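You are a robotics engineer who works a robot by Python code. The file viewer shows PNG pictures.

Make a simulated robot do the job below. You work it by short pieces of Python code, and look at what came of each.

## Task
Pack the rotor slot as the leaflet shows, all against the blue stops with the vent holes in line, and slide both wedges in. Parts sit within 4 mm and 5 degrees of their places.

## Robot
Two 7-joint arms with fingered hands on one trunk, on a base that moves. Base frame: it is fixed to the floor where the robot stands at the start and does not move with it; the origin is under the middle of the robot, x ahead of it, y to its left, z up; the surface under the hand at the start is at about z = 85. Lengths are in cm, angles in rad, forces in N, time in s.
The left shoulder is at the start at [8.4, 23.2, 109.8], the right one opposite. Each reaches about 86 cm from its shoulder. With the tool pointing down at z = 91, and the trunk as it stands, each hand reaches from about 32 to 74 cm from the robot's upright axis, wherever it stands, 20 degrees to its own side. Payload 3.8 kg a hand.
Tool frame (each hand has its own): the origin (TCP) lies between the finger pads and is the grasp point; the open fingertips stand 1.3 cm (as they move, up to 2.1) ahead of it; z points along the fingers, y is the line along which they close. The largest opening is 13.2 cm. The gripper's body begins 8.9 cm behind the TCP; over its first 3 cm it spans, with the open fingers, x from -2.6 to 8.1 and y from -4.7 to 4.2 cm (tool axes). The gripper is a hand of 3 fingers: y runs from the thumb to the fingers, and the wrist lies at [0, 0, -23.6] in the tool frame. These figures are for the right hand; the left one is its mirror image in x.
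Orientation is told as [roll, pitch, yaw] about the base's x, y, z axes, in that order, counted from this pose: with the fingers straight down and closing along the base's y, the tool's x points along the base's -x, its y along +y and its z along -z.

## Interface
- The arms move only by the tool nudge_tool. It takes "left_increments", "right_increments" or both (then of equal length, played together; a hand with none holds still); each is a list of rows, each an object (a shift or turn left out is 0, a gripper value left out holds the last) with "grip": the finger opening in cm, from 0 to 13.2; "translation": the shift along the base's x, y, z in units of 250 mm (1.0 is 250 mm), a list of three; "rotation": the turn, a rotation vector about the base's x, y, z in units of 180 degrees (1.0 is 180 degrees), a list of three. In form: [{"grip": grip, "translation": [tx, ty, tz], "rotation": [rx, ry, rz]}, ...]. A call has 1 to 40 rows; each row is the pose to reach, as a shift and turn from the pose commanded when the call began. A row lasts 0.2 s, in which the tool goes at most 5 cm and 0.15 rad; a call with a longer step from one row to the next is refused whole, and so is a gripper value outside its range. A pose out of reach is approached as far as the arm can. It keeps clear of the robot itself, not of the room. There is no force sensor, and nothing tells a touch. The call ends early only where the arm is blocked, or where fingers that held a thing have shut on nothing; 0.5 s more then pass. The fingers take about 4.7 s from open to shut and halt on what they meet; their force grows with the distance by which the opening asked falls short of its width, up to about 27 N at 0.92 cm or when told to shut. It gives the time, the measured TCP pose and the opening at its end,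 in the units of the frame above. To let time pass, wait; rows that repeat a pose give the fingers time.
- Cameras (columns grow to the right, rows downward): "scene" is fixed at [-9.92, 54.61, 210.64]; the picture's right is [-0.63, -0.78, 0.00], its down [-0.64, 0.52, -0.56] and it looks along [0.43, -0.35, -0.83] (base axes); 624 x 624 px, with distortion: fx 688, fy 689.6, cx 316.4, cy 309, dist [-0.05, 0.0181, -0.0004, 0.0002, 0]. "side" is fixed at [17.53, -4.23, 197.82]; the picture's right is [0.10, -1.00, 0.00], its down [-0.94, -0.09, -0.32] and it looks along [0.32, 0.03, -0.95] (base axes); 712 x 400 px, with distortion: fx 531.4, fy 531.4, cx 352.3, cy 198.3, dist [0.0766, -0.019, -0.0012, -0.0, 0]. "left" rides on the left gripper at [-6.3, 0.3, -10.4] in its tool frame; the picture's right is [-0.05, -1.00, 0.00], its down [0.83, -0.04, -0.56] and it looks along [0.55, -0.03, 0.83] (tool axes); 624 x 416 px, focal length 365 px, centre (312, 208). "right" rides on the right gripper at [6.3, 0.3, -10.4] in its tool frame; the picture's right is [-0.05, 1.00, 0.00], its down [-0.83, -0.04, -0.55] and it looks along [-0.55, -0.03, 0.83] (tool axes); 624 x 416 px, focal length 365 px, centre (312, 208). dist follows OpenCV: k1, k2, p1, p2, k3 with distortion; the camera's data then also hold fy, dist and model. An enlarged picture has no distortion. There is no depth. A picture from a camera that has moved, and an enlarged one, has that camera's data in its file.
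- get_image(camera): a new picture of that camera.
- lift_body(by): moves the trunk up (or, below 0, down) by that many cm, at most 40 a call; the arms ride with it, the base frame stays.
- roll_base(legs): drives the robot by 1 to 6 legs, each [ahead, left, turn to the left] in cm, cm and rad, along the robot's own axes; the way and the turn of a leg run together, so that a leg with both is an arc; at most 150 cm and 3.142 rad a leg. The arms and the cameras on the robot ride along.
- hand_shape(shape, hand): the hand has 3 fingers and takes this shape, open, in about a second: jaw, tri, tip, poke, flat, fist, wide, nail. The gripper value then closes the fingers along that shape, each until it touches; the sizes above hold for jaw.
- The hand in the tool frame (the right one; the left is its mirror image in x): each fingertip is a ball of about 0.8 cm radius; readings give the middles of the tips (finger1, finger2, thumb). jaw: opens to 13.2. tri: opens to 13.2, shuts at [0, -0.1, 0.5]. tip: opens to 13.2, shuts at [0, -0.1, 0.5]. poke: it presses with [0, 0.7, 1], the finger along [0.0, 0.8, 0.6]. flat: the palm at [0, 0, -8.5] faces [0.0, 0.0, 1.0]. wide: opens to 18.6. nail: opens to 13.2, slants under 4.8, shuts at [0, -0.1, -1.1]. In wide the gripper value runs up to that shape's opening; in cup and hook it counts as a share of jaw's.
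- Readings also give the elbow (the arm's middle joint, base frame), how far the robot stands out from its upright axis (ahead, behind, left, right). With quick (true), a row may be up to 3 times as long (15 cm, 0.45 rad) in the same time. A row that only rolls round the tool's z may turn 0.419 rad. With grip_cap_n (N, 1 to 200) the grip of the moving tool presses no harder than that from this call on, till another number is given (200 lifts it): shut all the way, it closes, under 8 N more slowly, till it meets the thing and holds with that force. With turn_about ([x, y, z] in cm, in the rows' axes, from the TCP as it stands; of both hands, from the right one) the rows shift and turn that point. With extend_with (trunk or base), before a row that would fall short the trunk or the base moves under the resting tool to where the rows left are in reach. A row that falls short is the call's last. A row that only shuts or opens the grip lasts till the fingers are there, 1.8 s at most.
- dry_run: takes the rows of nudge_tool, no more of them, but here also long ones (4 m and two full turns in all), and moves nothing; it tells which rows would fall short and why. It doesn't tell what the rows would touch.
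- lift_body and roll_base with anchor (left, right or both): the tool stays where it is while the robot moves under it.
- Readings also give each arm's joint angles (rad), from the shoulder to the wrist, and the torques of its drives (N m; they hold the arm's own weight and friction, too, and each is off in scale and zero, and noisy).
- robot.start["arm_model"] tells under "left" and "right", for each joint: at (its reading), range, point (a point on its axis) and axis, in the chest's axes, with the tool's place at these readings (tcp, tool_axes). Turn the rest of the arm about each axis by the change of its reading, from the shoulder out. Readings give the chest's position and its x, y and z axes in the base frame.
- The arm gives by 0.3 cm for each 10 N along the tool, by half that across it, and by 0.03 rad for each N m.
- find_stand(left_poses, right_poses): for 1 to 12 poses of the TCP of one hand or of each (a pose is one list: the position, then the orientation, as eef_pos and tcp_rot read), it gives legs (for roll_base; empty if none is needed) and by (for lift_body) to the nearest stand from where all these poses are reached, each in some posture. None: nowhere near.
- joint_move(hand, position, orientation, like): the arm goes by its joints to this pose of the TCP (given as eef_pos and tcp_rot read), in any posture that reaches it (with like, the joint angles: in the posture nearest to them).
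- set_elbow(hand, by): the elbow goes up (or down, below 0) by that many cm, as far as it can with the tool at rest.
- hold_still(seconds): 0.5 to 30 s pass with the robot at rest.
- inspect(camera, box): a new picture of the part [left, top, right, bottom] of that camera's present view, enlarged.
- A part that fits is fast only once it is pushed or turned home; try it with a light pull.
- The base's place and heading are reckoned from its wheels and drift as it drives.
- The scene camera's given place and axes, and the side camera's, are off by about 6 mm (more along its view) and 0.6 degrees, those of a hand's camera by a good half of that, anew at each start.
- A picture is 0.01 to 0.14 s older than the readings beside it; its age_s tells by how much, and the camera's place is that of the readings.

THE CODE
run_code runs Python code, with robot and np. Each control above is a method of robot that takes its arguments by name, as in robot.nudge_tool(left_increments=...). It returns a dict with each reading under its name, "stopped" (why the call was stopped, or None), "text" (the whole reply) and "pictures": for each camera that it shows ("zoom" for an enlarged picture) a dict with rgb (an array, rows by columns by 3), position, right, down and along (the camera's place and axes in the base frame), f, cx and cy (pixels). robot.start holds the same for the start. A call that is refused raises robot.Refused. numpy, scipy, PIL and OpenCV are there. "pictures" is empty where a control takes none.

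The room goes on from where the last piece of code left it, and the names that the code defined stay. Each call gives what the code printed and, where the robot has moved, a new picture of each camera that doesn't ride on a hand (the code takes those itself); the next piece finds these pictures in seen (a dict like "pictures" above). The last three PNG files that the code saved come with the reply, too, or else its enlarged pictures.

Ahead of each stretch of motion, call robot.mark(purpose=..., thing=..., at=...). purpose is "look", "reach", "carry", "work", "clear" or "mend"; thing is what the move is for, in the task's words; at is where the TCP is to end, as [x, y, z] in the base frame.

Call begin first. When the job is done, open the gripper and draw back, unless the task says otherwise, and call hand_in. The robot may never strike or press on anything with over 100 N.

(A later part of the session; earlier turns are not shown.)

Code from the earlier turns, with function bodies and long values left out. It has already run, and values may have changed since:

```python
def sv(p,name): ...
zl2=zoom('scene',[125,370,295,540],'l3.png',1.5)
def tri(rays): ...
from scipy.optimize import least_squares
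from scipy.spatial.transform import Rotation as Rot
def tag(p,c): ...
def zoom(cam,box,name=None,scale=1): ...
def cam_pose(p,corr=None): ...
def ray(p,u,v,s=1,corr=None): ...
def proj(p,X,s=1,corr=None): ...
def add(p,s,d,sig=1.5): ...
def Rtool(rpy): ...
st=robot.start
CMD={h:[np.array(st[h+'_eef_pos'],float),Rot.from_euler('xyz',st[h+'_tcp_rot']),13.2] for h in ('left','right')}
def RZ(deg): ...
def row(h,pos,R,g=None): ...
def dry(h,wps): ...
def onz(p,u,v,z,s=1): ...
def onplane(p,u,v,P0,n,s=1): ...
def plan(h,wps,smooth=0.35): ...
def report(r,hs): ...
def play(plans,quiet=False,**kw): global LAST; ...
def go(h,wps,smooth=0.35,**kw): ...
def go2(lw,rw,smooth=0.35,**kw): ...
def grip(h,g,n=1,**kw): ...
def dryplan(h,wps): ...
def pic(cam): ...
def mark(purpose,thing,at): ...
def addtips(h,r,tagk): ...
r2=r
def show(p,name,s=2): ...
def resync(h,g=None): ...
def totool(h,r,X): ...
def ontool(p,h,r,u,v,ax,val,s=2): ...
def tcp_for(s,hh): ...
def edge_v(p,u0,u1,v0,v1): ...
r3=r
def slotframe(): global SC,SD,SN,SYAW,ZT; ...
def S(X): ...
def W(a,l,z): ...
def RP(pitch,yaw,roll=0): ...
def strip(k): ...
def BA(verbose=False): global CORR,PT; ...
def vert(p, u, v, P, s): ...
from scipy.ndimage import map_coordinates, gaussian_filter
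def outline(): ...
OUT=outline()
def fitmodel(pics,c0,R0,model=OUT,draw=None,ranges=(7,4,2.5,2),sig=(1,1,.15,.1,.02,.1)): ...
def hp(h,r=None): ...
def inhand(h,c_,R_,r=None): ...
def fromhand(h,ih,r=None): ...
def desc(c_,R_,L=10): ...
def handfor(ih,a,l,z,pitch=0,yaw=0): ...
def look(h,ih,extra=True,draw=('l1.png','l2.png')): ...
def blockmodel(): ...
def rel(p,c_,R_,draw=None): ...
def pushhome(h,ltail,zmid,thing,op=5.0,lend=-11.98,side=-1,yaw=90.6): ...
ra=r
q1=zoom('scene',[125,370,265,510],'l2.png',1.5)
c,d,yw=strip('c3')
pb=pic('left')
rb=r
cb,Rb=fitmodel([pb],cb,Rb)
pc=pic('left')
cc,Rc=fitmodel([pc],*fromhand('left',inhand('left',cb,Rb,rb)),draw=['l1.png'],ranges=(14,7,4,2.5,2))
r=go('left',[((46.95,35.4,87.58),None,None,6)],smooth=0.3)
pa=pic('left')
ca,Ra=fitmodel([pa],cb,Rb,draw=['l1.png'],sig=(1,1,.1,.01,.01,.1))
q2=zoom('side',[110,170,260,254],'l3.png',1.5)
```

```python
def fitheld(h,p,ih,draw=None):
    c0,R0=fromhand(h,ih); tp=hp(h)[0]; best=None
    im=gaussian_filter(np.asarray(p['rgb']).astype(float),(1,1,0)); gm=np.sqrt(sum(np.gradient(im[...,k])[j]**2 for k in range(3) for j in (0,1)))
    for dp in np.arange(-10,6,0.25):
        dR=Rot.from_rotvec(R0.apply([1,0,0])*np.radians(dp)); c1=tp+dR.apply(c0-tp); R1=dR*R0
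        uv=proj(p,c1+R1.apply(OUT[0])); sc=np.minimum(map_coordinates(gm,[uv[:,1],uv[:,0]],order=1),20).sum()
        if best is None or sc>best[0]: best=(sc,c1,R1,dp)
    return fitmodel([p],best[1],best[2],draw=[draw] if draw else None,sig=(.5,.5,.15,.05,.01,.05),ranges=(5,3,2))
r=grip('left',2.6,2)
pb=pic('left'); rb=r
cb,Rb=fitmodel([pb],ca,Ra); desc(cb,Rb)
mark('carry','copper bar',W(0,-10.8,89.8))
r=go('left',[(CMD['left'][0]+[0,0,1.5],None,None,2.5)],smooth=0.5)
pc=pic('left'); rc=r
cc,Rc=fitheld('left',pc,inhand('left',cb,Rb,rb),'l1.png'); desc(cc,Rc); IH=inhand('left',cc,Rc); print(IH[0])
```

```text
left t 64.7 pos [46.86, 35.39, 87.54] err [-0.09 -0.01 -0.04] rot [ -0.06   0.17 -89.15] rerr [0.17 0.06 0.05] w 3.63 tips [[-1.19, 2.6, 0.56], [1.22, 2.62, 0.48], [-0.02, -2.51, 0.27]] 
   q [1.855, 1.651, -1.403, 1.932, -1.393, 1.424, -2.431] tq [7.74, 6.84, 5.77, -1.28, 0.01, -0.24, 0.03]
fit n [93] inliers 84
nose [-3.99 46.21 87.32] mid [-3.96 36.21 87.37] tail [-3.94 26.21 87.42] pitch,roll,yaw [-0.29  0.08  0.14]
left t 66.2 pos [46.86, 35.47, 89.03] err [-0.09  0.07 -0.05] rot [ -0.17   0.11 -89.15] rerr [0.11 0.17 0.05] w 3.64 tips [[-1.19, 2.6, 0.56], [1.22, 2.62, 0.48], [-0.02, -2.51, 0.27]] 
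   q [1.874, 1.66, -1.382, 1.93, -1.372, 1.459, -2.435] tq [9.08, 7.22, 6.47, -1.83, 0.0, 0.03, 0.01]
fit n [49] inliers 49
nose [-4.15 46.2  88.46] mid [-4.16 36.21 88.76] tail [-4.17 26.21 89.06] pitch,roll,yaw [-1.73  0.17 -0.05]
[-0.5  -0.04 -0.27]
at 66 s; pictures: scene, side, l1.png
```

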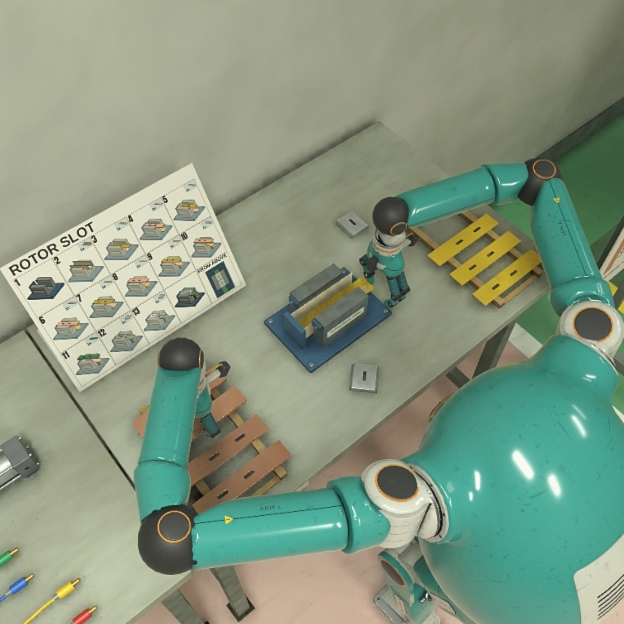

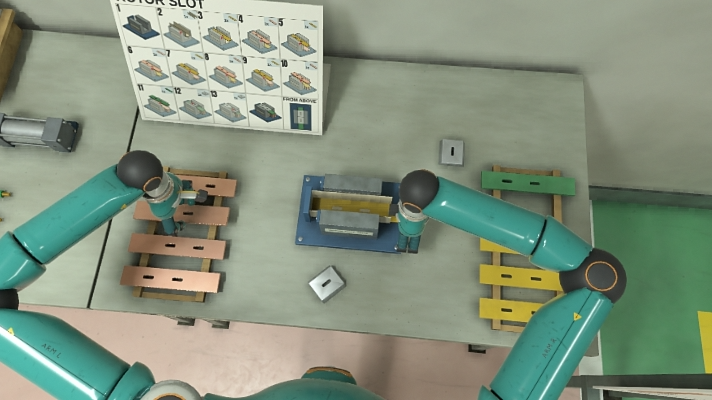

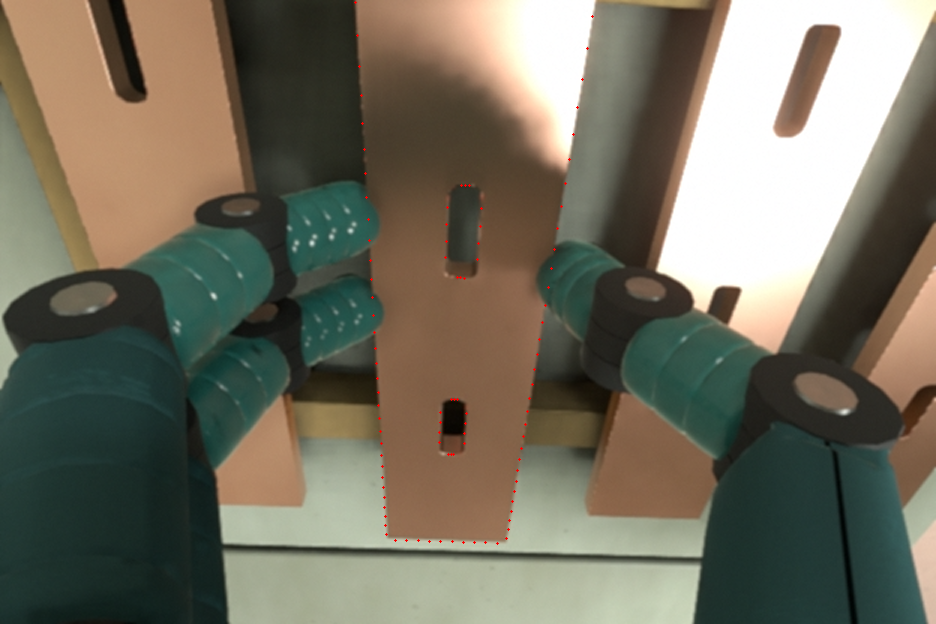

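```python
r=robot.hold_still(seconds=0.6); LAST=r; print(r['time_s'])
pd=pic('left')
for p in (pb,pc,pd): print(edge_v(p,280,320,345,380))
cc,Rc=fitheld('left',pd,IH); desc(cc,Rc); IH=inhand('left',cc,Rc); print(IH[0])
hq,hR=handfor(IH,0.0,-10.35,94.0,-0.3); print(S(hq),hR.as_euler('xyz',degrees=True))
p0=CMD['left'][0]
wl=[(p0+[0.3,-1,4],None,None,6),(W(-1.5,26,97),hR,None,9),(hq+[0,1.0,2.8],None,None,11),(hq+[0,0,1.5],None,None,5),(hq,None,None,3)]
dryplan('left',wl+[(hq-[0,0,4.5],None,None,4)])
def thumb_pose(ltip,ztip,tilt,a_=0.0,op=5.0):
    R=RP(tilt,90.6); off=R.apply(np.diag([-1.,1,-1])@np.array([0,-(op/2+0.9),0.42])); return W(a_,ltip,ztip)-off,R
# tail's lower edge at l=-20.35, z=88.8 rests 0.7 cm up the thumb
tq,tR=thumb_pose(-20.35-0.57+0.5,88.8-0.57-0.5,45,-0.2); print(S(tq))
wr=[(CMD['right'][0]+[0,-3,0.3],None,None,8),(tq+[0,-1.5,0],tR,None,8)]
dryplan('right',wr)
```

```text
66.8
366.7055065983363
360.0471581302225
359.9854813227105
fit n [95] inliers 90
nose [-4.16 46.2  88.41] mid [-4.15 36.21 88.75] tail [-4.15 26.21 89.09] pitch,roll,yaw [-1.96  0.36  0.04]
[-0.5  -0.05 -0.28]
[  0.05 -10.86  94.27] [  0.     1.78 -89.19]
37 left hand would fall short: row 23, 24, 25, 26, 27, 28, 29, 30, 31, 32, 33, 34, 35, 36, 37 (row 23: the arm would meet the other arm; short by 2.3 cm and 0.0 rad; the last pose is in reach with the trunk moved by -20.0 cm; with extend_with the robot looks for a place from which the rows are in reach)
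[ -3.6  -20.71  88.03]
10 every row is in reach
at 67 s; pictures: scene, side
```

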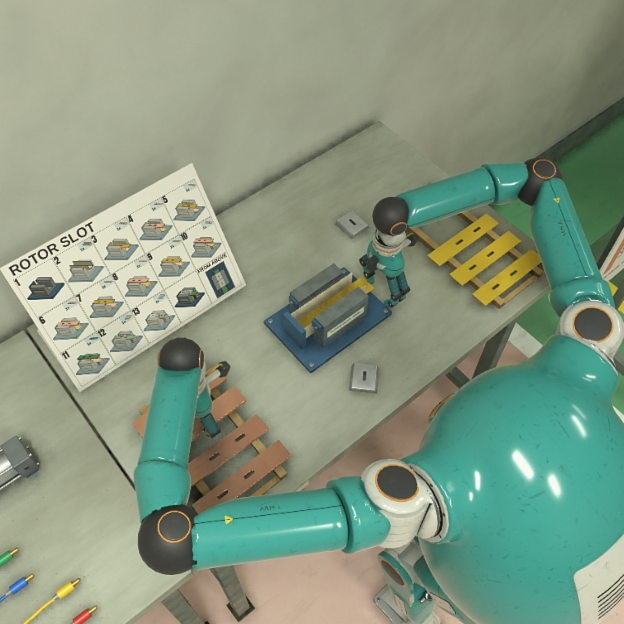

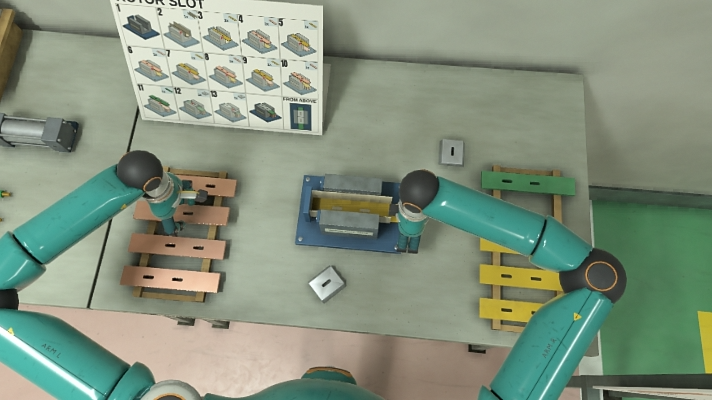

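```python
def dry2(lw,rw,smooth=0.6):
    pl={'left':plan('left',lw,smooth),'right':plan('right',rw,smooth)}; n=max(map(len,pl.values()))
    ii=[int(i) for i in np.linspace(0,n-1,min(n,40))]
    r=robot.dry_run(**{h+'_increments':[row(h,*v[min(i,len(v)-1)]) for i in ii] for h,v in pl.items()}); t=r['text'].split('\n'); print(n,[x for x in t if 'fingertips' not in x]); return 'every row is in reach' in r['text']
wr=[(CMD['right'][0]+[0,-3,0.3],None,None,8),(tq+[0,-1.0,0],tR,None,8)]
if dry2(wl+[(hq-[0,0,4.5],None,None,4)],wr):
    mark('carry','copper bar',hq-[0,0,4.4])
    r=go2(wl,wr,smooth=0.7)
    ps,f1,f2=look('left',IH); desc(*rel(ps[0],*f1))
    show(pic('right'),'l3.png',1.5)
```

```text
38 ['every row is in reach']
left t 69.1 pos [48.34, 30.47, 94.86] err [-3.28 41.5   0.59] rot [ -0.23   0.86 -89.15] rerr [-0.92  0.22  0.04] w 3.64 tips [[-1.19, 2.6, 0.56], [1.22, 2.62, 0.48], [-0.02, -2.51, 0.27]] 
   q [2.023, 1.532, -1.346, 1.883, -1.314, 1.614, -2.313] tq [9.89, 4.37, 5.97, -2.38, 0.05, -0.07, 0.01]
right t 69.1 pos [48.1, -19.81, 88.41] err [-0.    2.12  0.38] rot [  0.46 -31.57  90.76] rerr [-13.43   0.1    0.41] w 5.07 tips [[1.17, 3.34, 0.5], [-1.23, 3.32, 0.57], [-0.04, -3.39, 0.39]] 
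   q [1.669, 1.524, -1.215, 1.902, 2.112, -1.091, -2.515] tq [9.63, 7.28, 6.08, -0.77, 0.37, 0.12, -0.07]
STOPPED stopped in row 9 (right hand): the arm was blocked; the commanded pose is now the measured one time_s: 69.1
left_eef_pos: [48.34, 30.47, 94.86]
left_tcp_rot: [-0.004, 0.015, -1.556]
left_gripper_width: 3.64
left_shape: jaw
left_fingertips: [[-1.19, 2.6, 0.56], [1.22, 2.62, 0.48], [-0.02, -2.51, 0.27]]
left_joint angles: [2.023, 1.532, -1.346, 1.883, -1.314, 1.614, -2.313]
left_joint torques: [9.89, 4.37, 5.97, -2.38, 0.05, -0.07, 0.01]
left_elbow: [25.9, 50.0, 116.83]
right_eef_pos: [48.1, -19.81, 88.41]
right_tcp_rot: [0.008, -0.551, 1.584]
right_gripper_width: 5.07
right_shape: jaw
right_fingertips: [[1.17, 3.34, 0.5], [-1.23, 3.32, 0.57], [-0.04, -3.39, 0.39]]
right_joint angles: [1.669, 1.524, -1.215, 1.902, 2.112, -1.091, -2.515]
right_joint torques: [9.63, 7.28, 6.08, -0.77, 0.37, 0.12, -0.07]
right_elbow: [25.42, -51.01, 111.8]
left joints allow a turn about the tool's z of: [0.698, -5.236]
right joints allow a turn about the tool's z of: [5.934, -0.524]
trunk travel left (down, up): [-38.0, 10.2]
robot x, y, heading: [-0.04, 0.18, 0.0]
stands out: [55.4, 28.0, 57.1, 58.2]
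chest position: [4.12, 0.06, 107.85]
chest axes: [[0.8966, -0.0003, -0.4428], [-0.0001, 1.0, -0.001], [0.4428, 0.001, 0.8966]]
stopped in row 9 (right hand): the arm was blocked; the commanded pose is now the measured one
Traceback (most recent call last):
  File "code41", line 9, in <module>
    r=go2(wl,wr,smooth=0.7)
  File "code12", line 49, in go2
    def go2(lw,rw,smooth=0.35,**kw): return play({'left':plan('left',lw,smooth),'right':plan('right',rw,smooth)},**kw)
                                            ~~~~^^^^^^^^^^^^^^^^^^^^^^^^^^^^^^^^^^^^^^^^^^^^^^^^^^^^^^^^^^^^^^^^^^^^^^
  File "code12", line 46, in play
    if r['stopped']: raise RuntimeError('stopped')
                     ^^^^^^^^^^^^^^^^^^^^^^^^^^^^^
RuntimeError: stopped
at 69 s; pictures: scene, side
```

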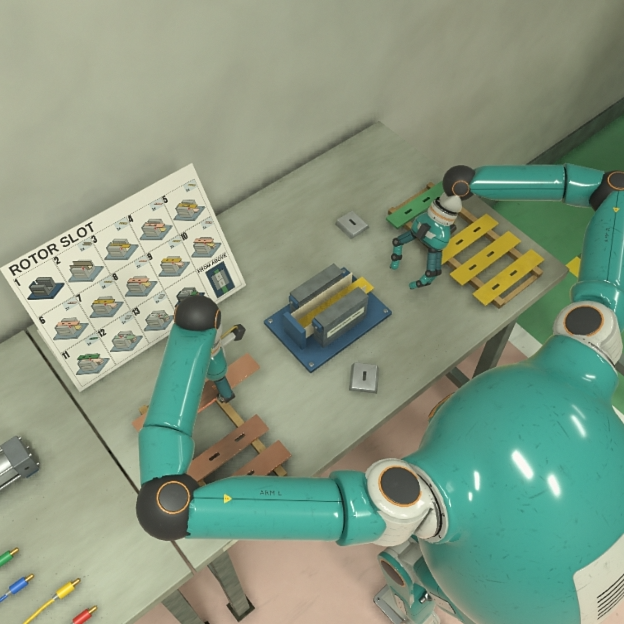

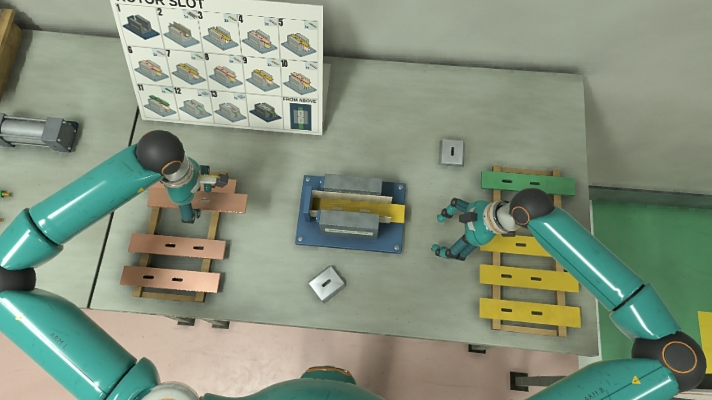

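```python
resync('left',2.6); resync('right',5.0)
zoom('scene',[374,110,624,360],'l1.png',1.5)
zoom('side',[412,170,712,400],'l2.png',1.5)
show(pic('right'),'l3.png',1.5)
cc,Rc=fitheld('left',pic('left'),IH); desc(cc,Rc); print(inhand('left',cc,Rc)[0])
```

```text
fit n [88] inliers 90
nose [-2.75 41.32 94.39] mid [-2.72 31.32 94.62] tail [-2.69 21.32 94.84] pitch,roll,yaw [-1.29  0.5   0.18]
[-0.64 -0.01 -0.25]
at 69 s; pictures: l1.png, l2.png, l3.png
```

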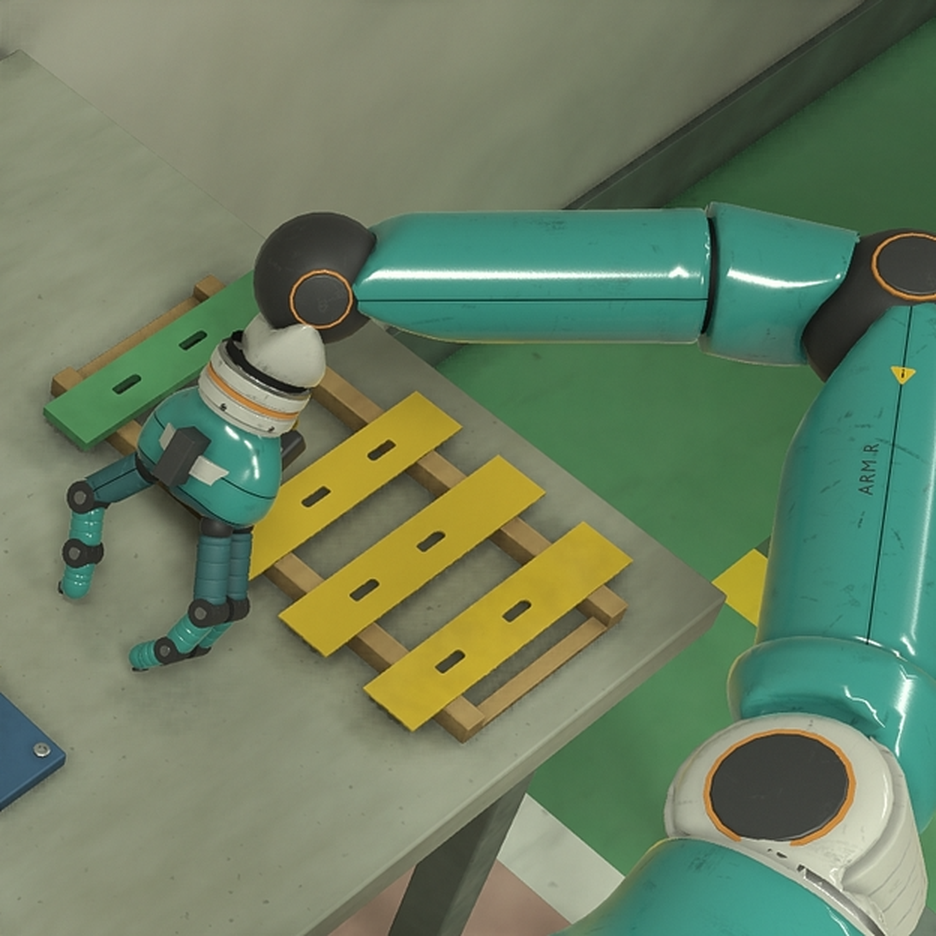

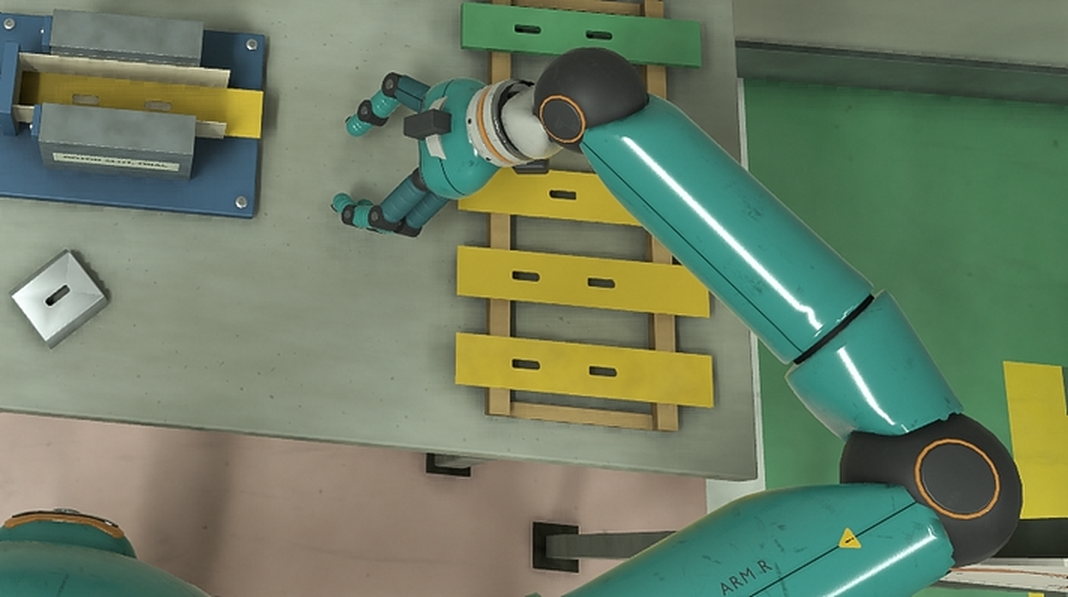

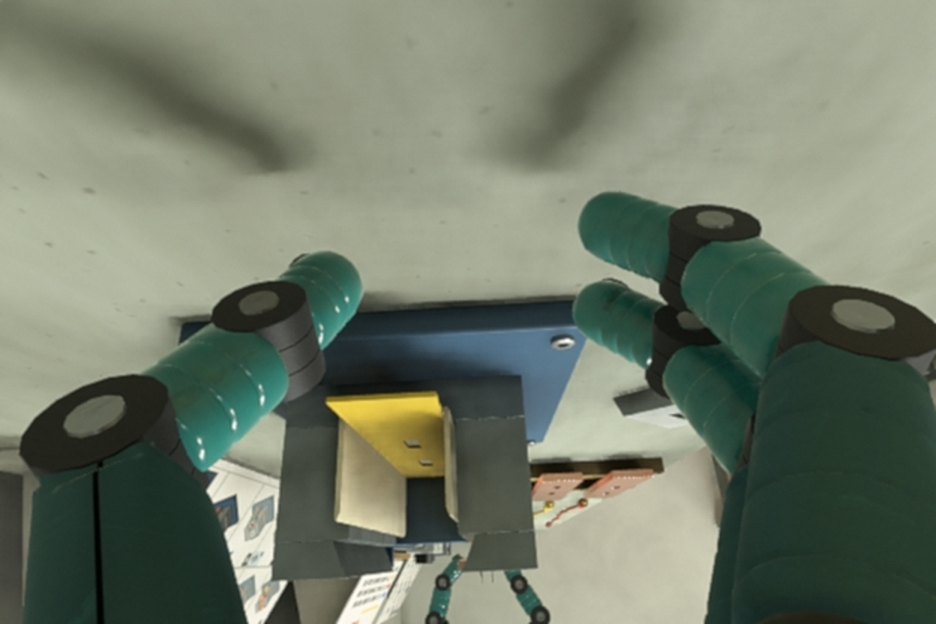

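```python
wl=[(W(-1.8,25,97),hR,None,9),(hq+[0,1.0,2.8],None,None,11),(hq+[0,0,1.5],None,None,5),(hq,None,None,3)]
wr=[(tq+[0,-1.0,0],tR,None,1.6)]
if dry2(wl+[(hq-[0,0,4.5],None,None,4)],wr):
    r=go2(wl,wr,smooth=0.7)
    ps,f1,f2=look('left',IH); desc(*rel(ps[0],*f1))
    show(pic('right'),'l3.png',1.5)
```

```text
33 ['every row is in reach']
left t 71.4 pos [48.75, 27.5, 96.03] err [-2.87 38.53  1.76] rot [ -0.11   1.15 -89.04] rerr [-0.63  0.11  0.16] w 3.64 tips [[-1.19, 2.6, 0.56], [1.22, 2.62, 0.48], [-0.02, -2.51, 0.27]] 
   q [2.047, 1.45, -1.314, 1.868, -1.307, 1.651, -2.232] tq [10.83, 5.26, 6.18, -2.26, 0.03, -0.03, 0.04]
right t 71.4 pos [49.24, -18.69, 88.72] err [1.14 3.24 0.69] rot [  0.   -35.35  92.07] rerr [-9.64 -0.32  1.44] w 5.07 tips [[1.17, 3.34, 0.5], [-1.23, 3.32, 0.57], [-0.04, -3.39, 0.39]] 
   q [1.641, 1.492, -1.19, 1.854, 2.162, -1.075, -2.58] tq [11.54, 6.39, 6.31, -0.84, 0.3, 0.09, -0.08]
STOPPED stopped in row 6 (right hand): the arm was blocked; the commanded pose is now the measured one time_s: 71.4
left_eef_pos: [48.75, 27.5, 96.03]
left_tcp_rot: [-0.002, 0.02, -1.554]
left_gripper_width: 3.64
left_shape: jaw
left_fingertips: [[-1.19, 2.6, 0.56], [1.22, 2.62, 0.48], [-0.02, -2.51, 0.27]]
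left_joint angles: [2.047, 1.45, -1.314, 1.868, -1.307, 1.651, -2.232]
left_joint torques: [10.83, 5.26, 6.18, -2.26, 0.03, -0.03, 0.04]
left_elbow: [28.12, 47.84, 117.1]
right_eef_pos: [49.24, -18.69, 88.72]
right_tcp_rot: [0.0, -0.617, 1.607]
right_gripper_width: 5.07
right_shape: jaw
right_fingertips: [[1.17, 3.34, 0.5], [-1.23, 3.32, 0.57], [-0.04, -3.39, 0.39]]
right_joint angles: [1.641, 1.492, -1.19, 1.854, 2.162, -1.075, -2.58]
right_joint torques: [11.54, 6.39, 6.31, -0.84, 0.3, 0.09, -0.08]
right_elbow: [26.32, -50.54, 111.05]
left joints allow a turn about the tool's z of: [0.698, -5.236]
right joints allow a turn about the tool's z of: [6.109, -0.524]
trunk travel left (down, up): [-38.0, 10.2]
robot x, y, heading: [0.0, 0.18, 0.002]
stands out: [56.4, 28.0, 55.3, 57.8]
chest position: [4.13, 0.03, 107.84]
chest axes: [[0.8967, 0.001, -0.4427], [-0.0015, 1.0, -0.0007], [0.4427, 0.0013, 0.8967]]
stopped in row 6 (right hand): the arm was blocked; the commanded pose is now the measured one
Traceback (most recent call last):
  File "code43", line 5, in <module>
    r=go2(wl,wr,smooth=0.7)
  File "code12", line 49, in go2
    def go2(lw,rw,smooth=0.35,**kw): return play({'left':plan('left',lw,smooth),'right':plan('right',rw,smooth)},**kw)
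                                            ~~~~^^^^^^^^^^^^^^^^^^^^^^^^^^^^^^^^^^^^^^^^^^^^^^^^^^^^^^^^^^^^^^^^^^^^^^
  File "code12", line 46, in play
    if r['stopped']: raise RuntimeError('stopped')
                     ^^^^^^^^^^^^^^^^^^^^^^^^^^^^^
RuntimeError: stopped
at 71 s; pictures: scene, side
```

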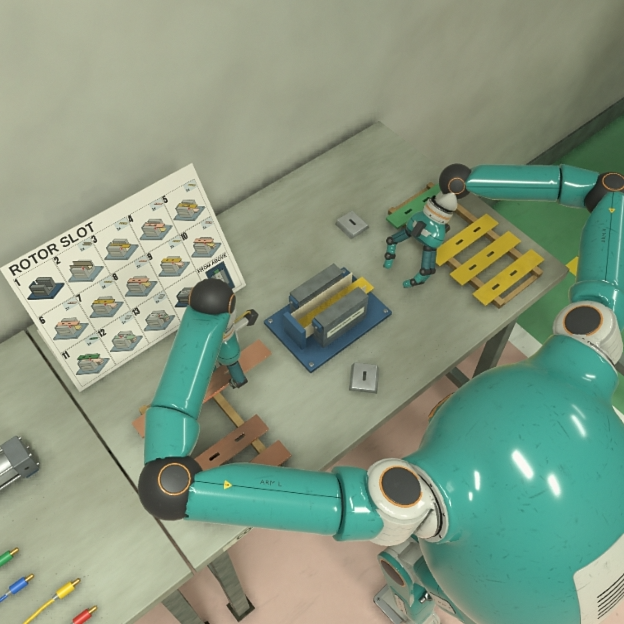

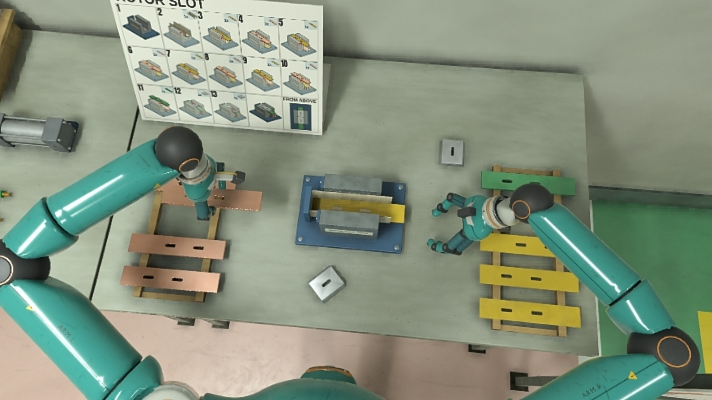

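```python
resync('left',2.6); resync('right',5.0)
b1=zoom('scene',[504,160,624,330],'l1.png',1.5)
b2=zoom('side',[572,320,712,400],'l2.png',1.5)
for nm,r_ in (('st',st),('ra',ra),('r3',r3)): print(nm,r_['right_elbow'],r_['left_elbow'])
def fk(h,q,r=None):
    r=r or LAST; m=st['arm_model'][h]; pts_=[np.array(p,float) for p in m['point']]+[np.array(m['tcp'],float)]; axs=[np.array(a_,float) for a_ in m['axis']]; T=np.array(m['tool_axes'],float).T
    for i in range(7):
        R=Rot.from_rotvec(axs[i]/np.linalg.norm(axs[i])*(q[i]-m['at'][i])).as_matrix(); o=pts_[i].copy()
        for j in range(i+1,8): pts_[j]=o+R@(pts_[j]-o)
        for j in range(i+1,7): axs[j]=R@axs[j]
        T=R@T
    C=np.array(r['chest axes']).T; o=np.array(r['chest position'])
    return [o+C@p for p in pts_],C@T,[C@a_ for a_ in axs]
for q in (LAST['right_joint angles'],[1.669, 1.524, -1.215, 1.902, 2.112, -1.091, -2.515],[1.805, 1.499, -1.37, 1.475, 1.747, -1.471, -2.766]):
    P_,T_,_=fk('right',q); print(P_[3],P_[5],P_[7])
```

```text
st [27.15, -45.74, 123.52] [34.36, 35.51, 124.91]
ra [36.11, -39.79, 114.24] [24.01, 51.31, 115.62]
r3 [37.29, -35.14, 118.1] [34.08, 35.38, 124.81]
[ 26.3  -50.6  111.08] [ 49.78 -32.36 107.82] [ 49.28 -18.71  88.53]
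[ 25.62 -50.94 111.88] [ 48.68 -32.21 108.46] [ 48.32 -19.8   88.36]
[ 26.74 -50.01 113.15] [ 55.29 -41.49 110.59] [ 55.2  -41.5   86.96]
at 71 s; pictures: l1.png, l2.png
```

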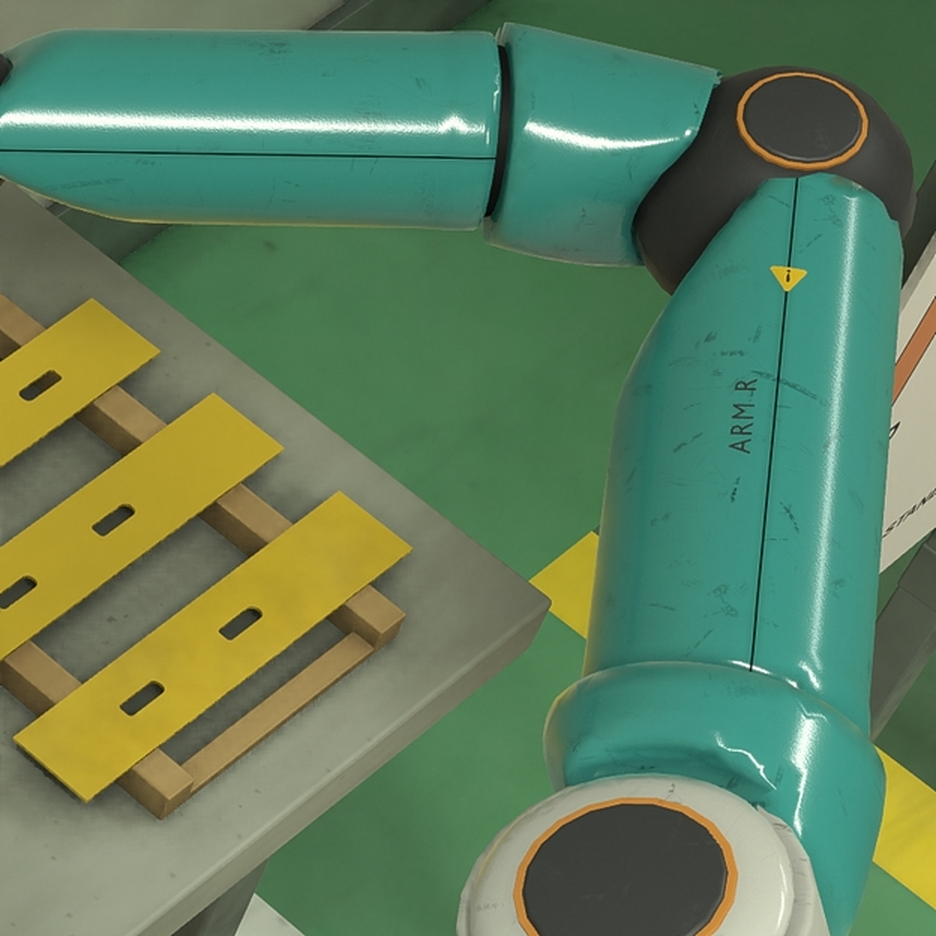

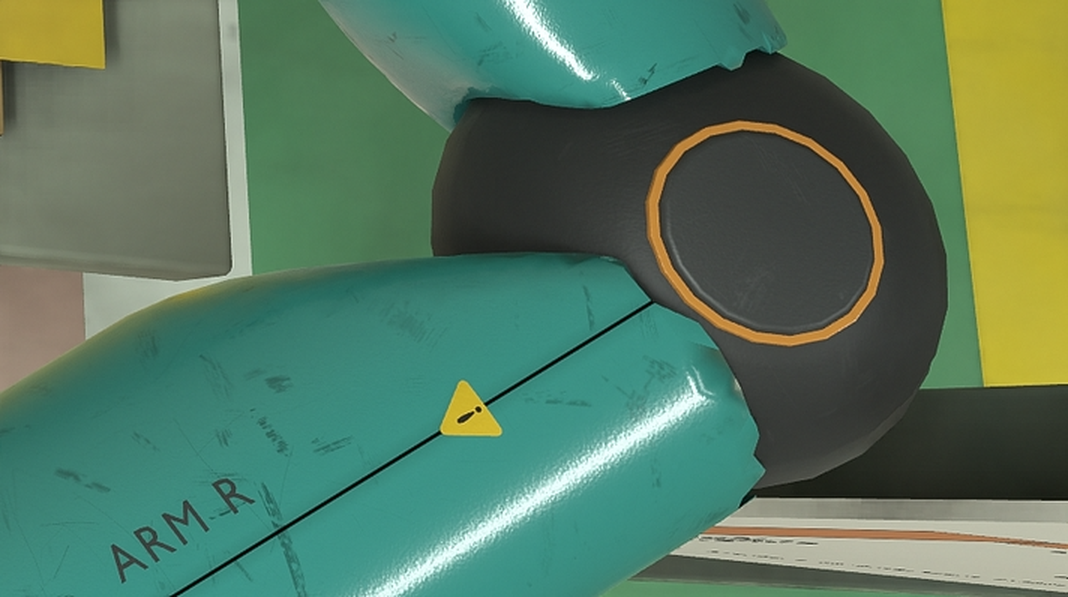

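```python
def swivel(h,P_):
    s_,e,w_=P_[1],P_[3],P_[5]; ax_=(w_-s_)/np.linalg.norm(w_-s_); v=e-s_-((e-s_)@ax_)*ax_
    out=np.cross(ax_,[0,0,1.])*(1 if h=='right' else -1); out/=np.linalg.norm(out); up_=np.array([0,0,1.])-ax_[2]*ax_; up_/=np.linalg.norm(up_)
    return np.degrees(np.arctan2(v@up_,v@out))
def ik(h,pos,R,sw,q0=None):
    Rt=R.as_matrix()@np.diag([-1.,1,-1])
    def res(q):
        P_,T_,_=fk(h,q); return np.r_[P_[7]-pos,30*Rot.from_matrix(T_@Rt.T).as_rotvec(),0.2*(swivel(h,P_)-sw)]
    s=least_squares(res,np.array(q0 if q0 is not None else LAST[h+'_joint angles'])); return s.x,fk(h,s.x)[0][3],s.cost
print('now',swivel('right',fk('right',LAST['right_joint angles'])[0]),'start',swivel('right',fk('right',st['right_joint angles'])[0]),swivel('right',fk('right',r3['right_joint angles'])[0]),swivel('right',fk('right',r2['right_joint angles'])[0]))
for nm,p,R in (('rest',tq+[0,-1,0],tR),('y2',(40.9,-41.6,87.2),RZ(90.6)),('y2up',(40.9,-41.6,94),RZ(90.6)),('y1',(33.9,-41.7,87.2),RZ(90.6)),('y3',(47.9,-34.8,87.2),RZ(-89.4)),('g',(61.9,-39.5,87.5),RZ(90.6)),('slot',(51.5,-11,96),RZ(90.6)),('push',(48,-21,90),RZ(90.6))):
    for sw in (5,30,45,55): print(nm,sw,*ik('right',np.array(p),R,sw)[:2])
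print('post',onplane(b2,1060,384,[0,-58.3,0],[0,1,0],1.5),onplane(b2,1060,500,[0,-58.3,0],[0,1,0],1.5),onplane(b1,934,165,[0,-58.3,0],[0,1,0],1.5))
```

```text
now 8.017772246898181 start -3.8455778086594226 6.013905298041461 12.315117704108903
rest 5 [ 1.23  1.55 -0.82  1.82  2.3  -1.09 -2.77] [ 22.29 -53.03 107.87]
rest 30 [ 2.26  1.58 -2.13  1.82  2.73 -0.86 -3.15] [ 24.2  -50.31 118.01]
rest 45 [ 2.6   1.43 -2.63  1.81  3.07 -0.81 -3.44] [ 26.02 -47.02 122.82]
rest 55 [ 2.7   1.31 -2.83  1.8   3.3  -0.81 -3.63] [ 27.39 -44.3  125.33]
y2 5 [ 3.61  2.07 -3.18  1.99  1.62 -1.5  -2.6 ] [ 14.04 -54.59 112.88]
y2 30 [ 0.24  2.09  0.02  1.99  1.95 -1.18 -2.67] [ 14.83 -52.04 121.11]
y2 45 [ 3.29  1.5  -3.27  2.01  2.03 -0.91 -2.76] [ 17.42 -48.41 128.05]
y2 55 [ 3.24  1.36 -3.33  2.01  2.19 -0.78 -2.87] [ 18.99 -45.54 130.8 ]
y2up 5 [ 3.41  1.97 -2.84  1.98  1.77 -1.59 -2.62] [ 13.8  -54.2  116.56]
y2up 30 [ 3.59  1.62 -3.29  1.96  2.01 -1.23 -2.74] [ 13.74 -50.58 126.34]
y2up 45 [ 3.5   1.41 -3.36  1.97  2.2  -1.04 -2.87] [ 14.81 -46.79 131.28]
y2up 55 [ 0.36  2.52 -0.25  1.94  2.43 -1.01 -3.01] [ 14.5  -43.55 131.53]
y1 5 [ 2.62  2.18 -2.2   2.27  1.63 -1.5  -2.58] [  7.36 -55.35 112.72]
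y1 30 [ 1.14  2.19 -0.91  2.27  1.89 -1.13 -2.65] [  8.56 -52.38 122.58]
y1 45 [ 0.69  2.35 -0.6   2.25  2.06 -0.92 -2.76] [ 10.25 -48.61 127.77]
y1 55 [ 0.52  2.48 -0.53  2.24  2.21 -0.79 -2.88] [ 11.83 -45.49 130.64]
y3 5 [ 1.52  1.58 -0.99  1.9   1.68 -1.54 -5.58] [ 23.56 -52.15 111.46]
y3 30 [ 2.58  1.54 -2.32  1.89  1.9  -1.15 -5.66] [ 23.96 -48.81 122.  ]
y3 45 [ 2.84  1.37 -2.73  1.88  2.09 -0.95 -5.77] [ 24.91 -45.13 126.92]
y3 55 [ 2.91  1.24 -2.9   1.87  2.25 -0.83 -5.88] [ 25.74 -42.12 129.53]
g 5 [ 1.82  1.26 -1.28  1.13  1.67 -1.57 -2.86] [ 32.57 -45.32 111.  ]
g 30 [ 2.18  1.24 -1.96  1.13  2.04 -1.32 -2.93] [ 32.87 -43.38 117.14]
g 45 [ 2.35  1.17 -2.32  1.12  2.28 -1.2  -3.02] [ 33.43 -41.12 120.14]
g 55 [ 2.43  1.1  -2.53  1.12  2.46 -1.13 -3.09] [ 33.94 -39.28 121.72]
slot 5 [ 2.12  1.01 -1.3   1.69  1.81 -1.66 -1.99] [ 37.16 -37.05 116.43]
slot 30 [ 2.52  1.01 -1.87  1.68  2.09 -1.33 -2.12] [ 34.38 -34.86 125.29]
slot 45 [ 2.72  0.92 -2.19  1.68  2.29 -1.16 -2.24] [ 32.5  -31.79 129.68]
slot 55 [ 2.83  0.84 -2.37  1.67  2.45 -1.07 -2.35] [ 31.23 -29.16 132.03]
push 5 [ 1.9   1.31 -1.25  1.96  1.73 -1.56 -2.07] [ 31.56 -45.98 113.35]
push 30 [ 2.51  1.28 -2.05  1.95  1.95 -1.19 -2.17] [ 30.15 -42.76 123.72]
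push 45 [ 2.76  1.15 -2.42  1.94  2.13 -0.98 -2.29] [ 29.42 -38.87 128.79]
push 55 [ 2.87  1.03 -2.61  1.94  2.29 -0.86 -2.4 ] [ 29.   -35.66 131.48]
post [ 24.44 -58.3  110.93] [ 22.16 -58.3  110.54] [ 24.09 -58.3  109.65]
at 71 s; pictures: none, as the robot has not moved
```

```python
mark('mend','room for the right elbow',CMD['right'][0])
r=robot.roll_base(legs=[[0,6.3,0]],anchor='both'); LAST=r; print(r['text'])
resync('left',2.6); resync('right',5.0)
cc,Rc=fitheld('left',pic('left'),IH,'l1.png'); desc(cc,Rc); print(inhand('left',cc,Rc)[0])
b1=zoom('scene',[504,160,624,330],'l2.png',1)
```

```text
time_s: 73.4
left_eef_pos: [48.78, 27.22, 96.09]
left_tcp_rot: [-0.002, 0.02, -1.554]
left_gripper_width: 3.64
left_shape: jaw
left_fingertips: [[-1.19, 2.6, 0.56], [1.22, 2.62, 0.48], [-0.02, -2.51, 0.27]]
left_joint angles: [2.073, 1.297, -1.297, 1.868, -1.309, 1.656, -2.073]
left_joint torques: [11.5, 5.22, 6.36, -2.61, 0.07, 0.05, 0.03]
left_elbow: [31.77, 51.07, 117.0]
right_eef_pos: [49.21, -18.87, 88.68]
right_tcp_rot: [0.001, -0.618, 1.604]
right_gripper_width: 5.07
right_shape: jaw
right_fingertips: [[1.17, 3.34, 0.5], [-1.23, 3.32, 0.57], [-0.04, -3.39, 0.39]]
right_joint angles: [1.555, 1.592, -1.145, 1.773, 2.25, -1.15, -2.766]
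right_joint torques: [11.03, 6.94, 6.16, -0.68, 0.43, 0.14, -0.02]
right_elbow: [23.33, -46.0, 111.77]
trunk travel left (down, up): [-38.0, 10.2]
robot x, y, heading: [0.13, 6.11, -0.003]
stands out: [56.4, 28.0, 51.5, 59.5]
chest position: [4.04, 6.16, 108.01]
chest axes: [[0.8968, 0.0014, -0.4424], [-0.0014, 1.0, 0.0003], [0.4424, 0.0004, 0.8968]]
fit n [81] inliers 78
nose [-2.37 37.97 95.63] mid [-2.33 27.97 95.77] tail [-2.28 17.97 95.91] pitch,roll,yaw [-0.81  0.12  0.25]
[-0.54 -0.02 -0.33]
at 73 s; pictures: scene, side, l1.png, l2.png
```

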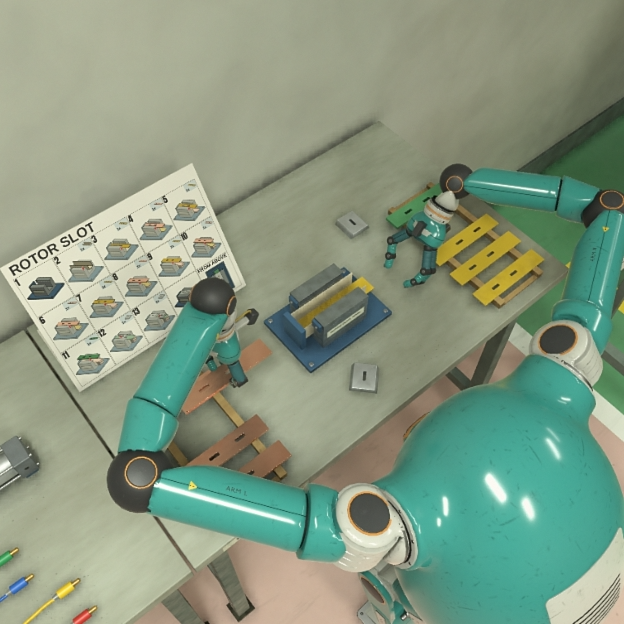

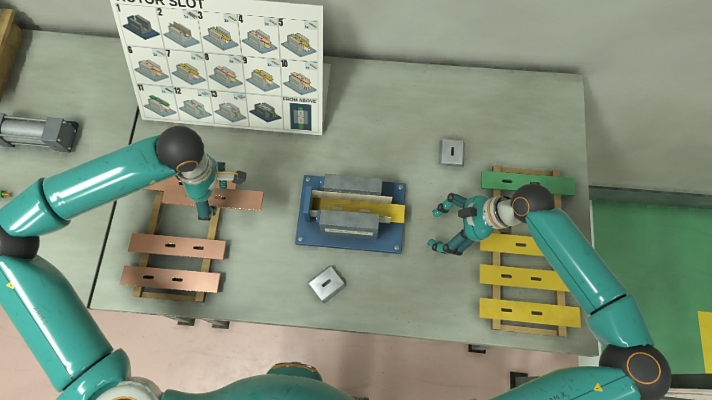

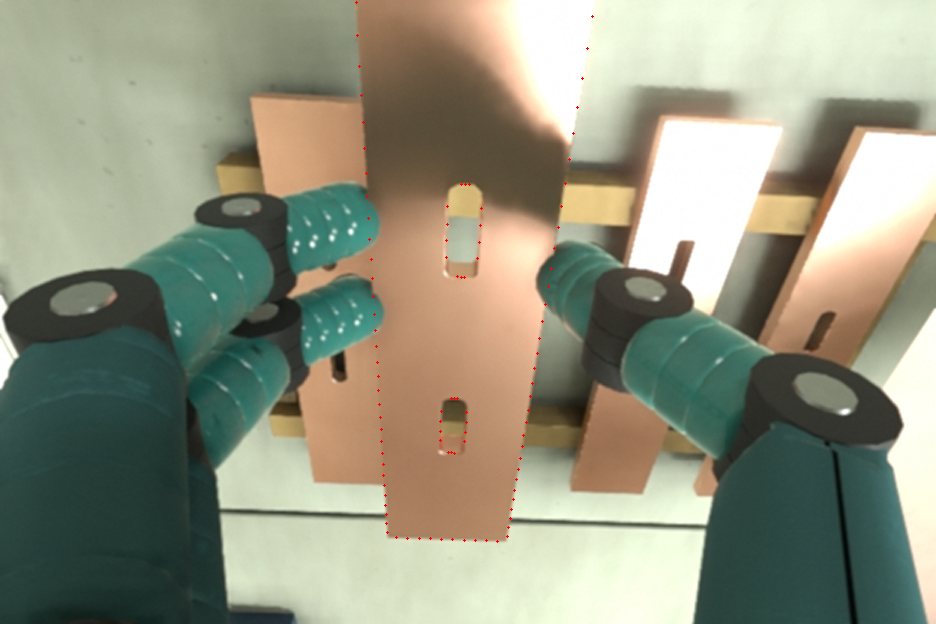

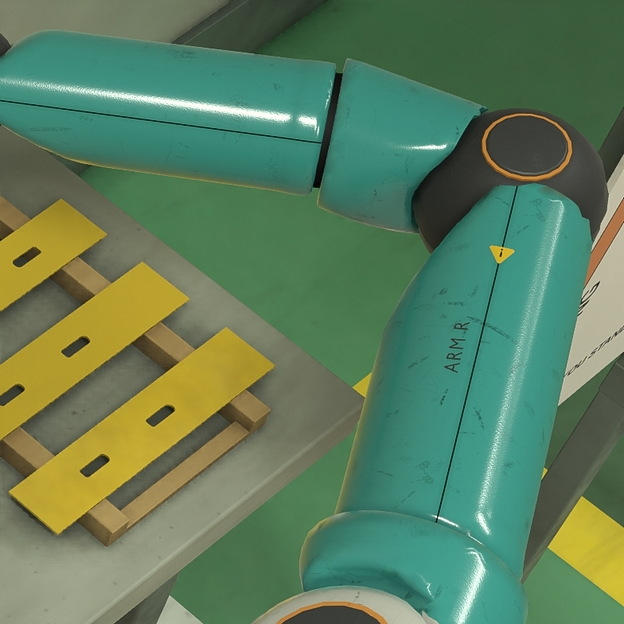

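```python
pl=pic('left'); pr=pic('right'); show(pr,'l1.png')
for k,uv in (('c2_fr',(661,121)),('c2_nr',(782,126)),('c2_nl',(643,493)),('c4_fr',(251,97)),('c4_fl',(314,482)),('c1_fr',(864,132))):
    print(k,onz(pl,*uv,87.43,1.5)-PT[k])
for k in ('s_nr','n_or','f_or','n_ir','f_ir'): print(k,proj(pr,PT[k],2))
def thumb_pose(ltip,ztip,tilt,a_=0.0,op=5.0,yaw=78):
    R=RP(tilt,yaw); off=R.apply(np.diag([-1.,1,-1])@np.array([0,-(op/2+0.9),0.42])); return W(a_,ltip,ztip)-off,R
tq,tR=thumb_pose(-20.35-0.57+0.5,88.8-0.57-0.5,42,-0.2); print(S(tq))
wl=[(W(-1.8,23,97),hR,None,9),(hq+[0,1.0,2.8],None,None,11),(hq+[0,0,1.5],None,None,5)]
wr=[(tq+[0,-1.0,0],tR,None,3)]
dry2(wl+[(hq-[0,0,4.5],None,None,4)],wr)
print(ik('right',tq+[0,-1,0],tR,10)[:2], ik('left',hq+[0,0,2.8],hR,10)[:2])
```

```text
c2_fr [ 0.05  0.14 -0.06]
c2_nr [-0.18  0.11 -0.06]
c2_nl [-0.15  0.06 -0.06]
c4_fr [-0.24  0.14 -0.06]
c4_fl [-0.17  0.06 -0.06]
c1_fr [ 0.    0.13 -0.06]
s_nr [786.77 422.39]
n_or [744.7  722.22]
f_or [386.6  737.34]
n_ir [642.9  726.38]
f_ir [485.96 733.12]
[ -3.52 -20.14  88.54]
30 ['every row is in reach']
(array([ 1.29,  1.64, -0.92,  1.74,  2.37, -1.16, -2.69]), array([ 20.65, -47.45, 110.51])) (array([ 2.36,  0.07, -1.34,  0.65, -1.36,  1.72, -2.03]), array([ 35.68,  13.2 , 116.54]))
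at 73 s; pictures: scene, side, l1.png
```

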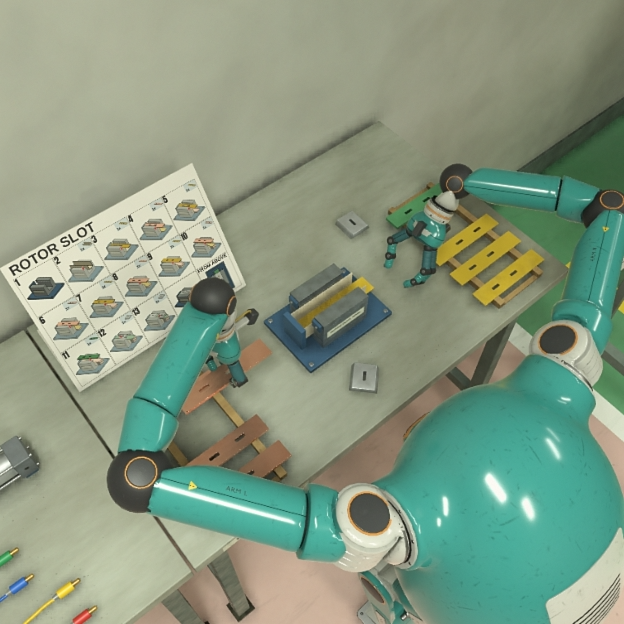

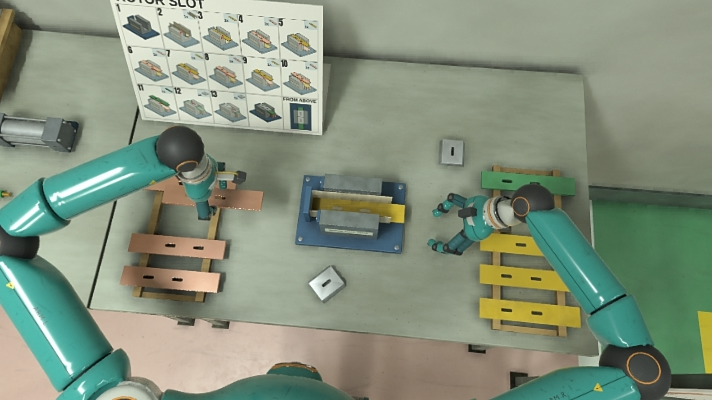

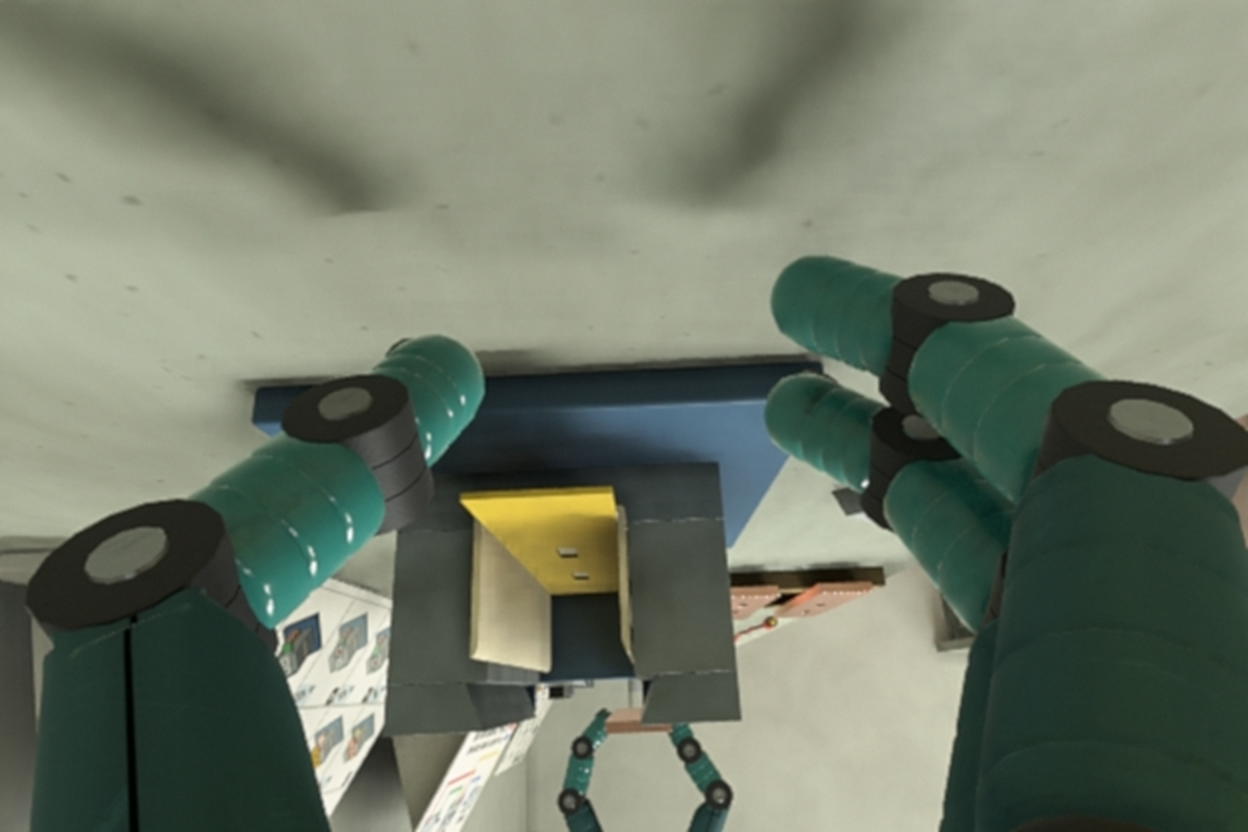

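```python
_rep=report
def report(r,hs):
    _rep(r,hs); print('   elbows',r['left_elbow'],r['right_elbow'])
wl=[(W(-1.8,23,97),hR,None,9),(hq+[0,1.0,2.8],None,None,11),(hq+[0,0,1.7],None,None,5)]
mark('carry','copper bar',hq-[0,0,4.4])
r=go2(wl,wr,smooth=0.7)
def look(h,ih,draw=('l1.png','l2.png')):
    ps=[pic(h),zoom('side',[310,165,460,249])]
    c_,R_=fitheld(h,ps[0],ih,draw[0]); desc(c_,R_)
    cr,Rr=rel(ps[0],c_,R_); print('REL',end=' '); desc(cr,Rr)
    if draw[1]: show(ps[1],draw[1],1.5)
    return ps,(c_,R_),(cr,Rr)
ps,f1,f2=look('left',IH)
show(pic('right'),'l3.png',1.5)
```

```text
left t 78.4 pos [51.58, -11.02, 95.91] err [-0.04  0.01 -0.06] rot [  0.11   1.66 -89.04] rerr [-0.11 -0.11  0.15] w 3.63 tips [[-1.19, 2.6, 0.56], [1.22, 2.62, 0.48], [-0.02, -2.51, 0.27]] 
   q [2.335, 0.079, -1.335, 0.689, -1.377, 1.695, -2.007] tq [14.61, 11.58, 3.94, -0.86, 0.08, 0.04, 0.12]
right t 78.4 pos [48.19, -21.22, 88.37] err [ 0.01  0.14 -0.17] rot [ 11.06 -40.79  73.91] rerr [ 0.01 -0.14 -0.02] w 5.07 tips [[1.17, 3.34, 0.5], [-1.23, 3.32, 0.57], [-0.04, -3.39, 0.39]] 
   q [1.456, 1.67, -1.143, 1.744, 2.429, -1.115, -2.738] tq [9.45, 9.15, 6.0, -0.89, 0.51, 0.03, -0.05]
   elbows [36.04, 13.64, 115.96] [20.81, -47.34, 112.19]
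fit n [92] inliers 91
nose [-0.04 -0.35 95.62] mid [  0.02 -10.35  95.64] tail [  0.08 -20.35  95.65] pitch,roll,yaw [-0.1  -0.    0.34]
fit n [114] inliers 106
block seen at [-0.1   0.14 94.44] [-0.57 -0.1  -0.26]
REL nose [ 0.05 -0.48 95.77] mid [  0.07 -10.48  95.89] tail [  0.08 -20.48  96.01] pitch,roll,yaw [-0.68 -0.09  0.08]
at 78 s; pictures: scene, side, l1.png, l2.png, l3.png
```

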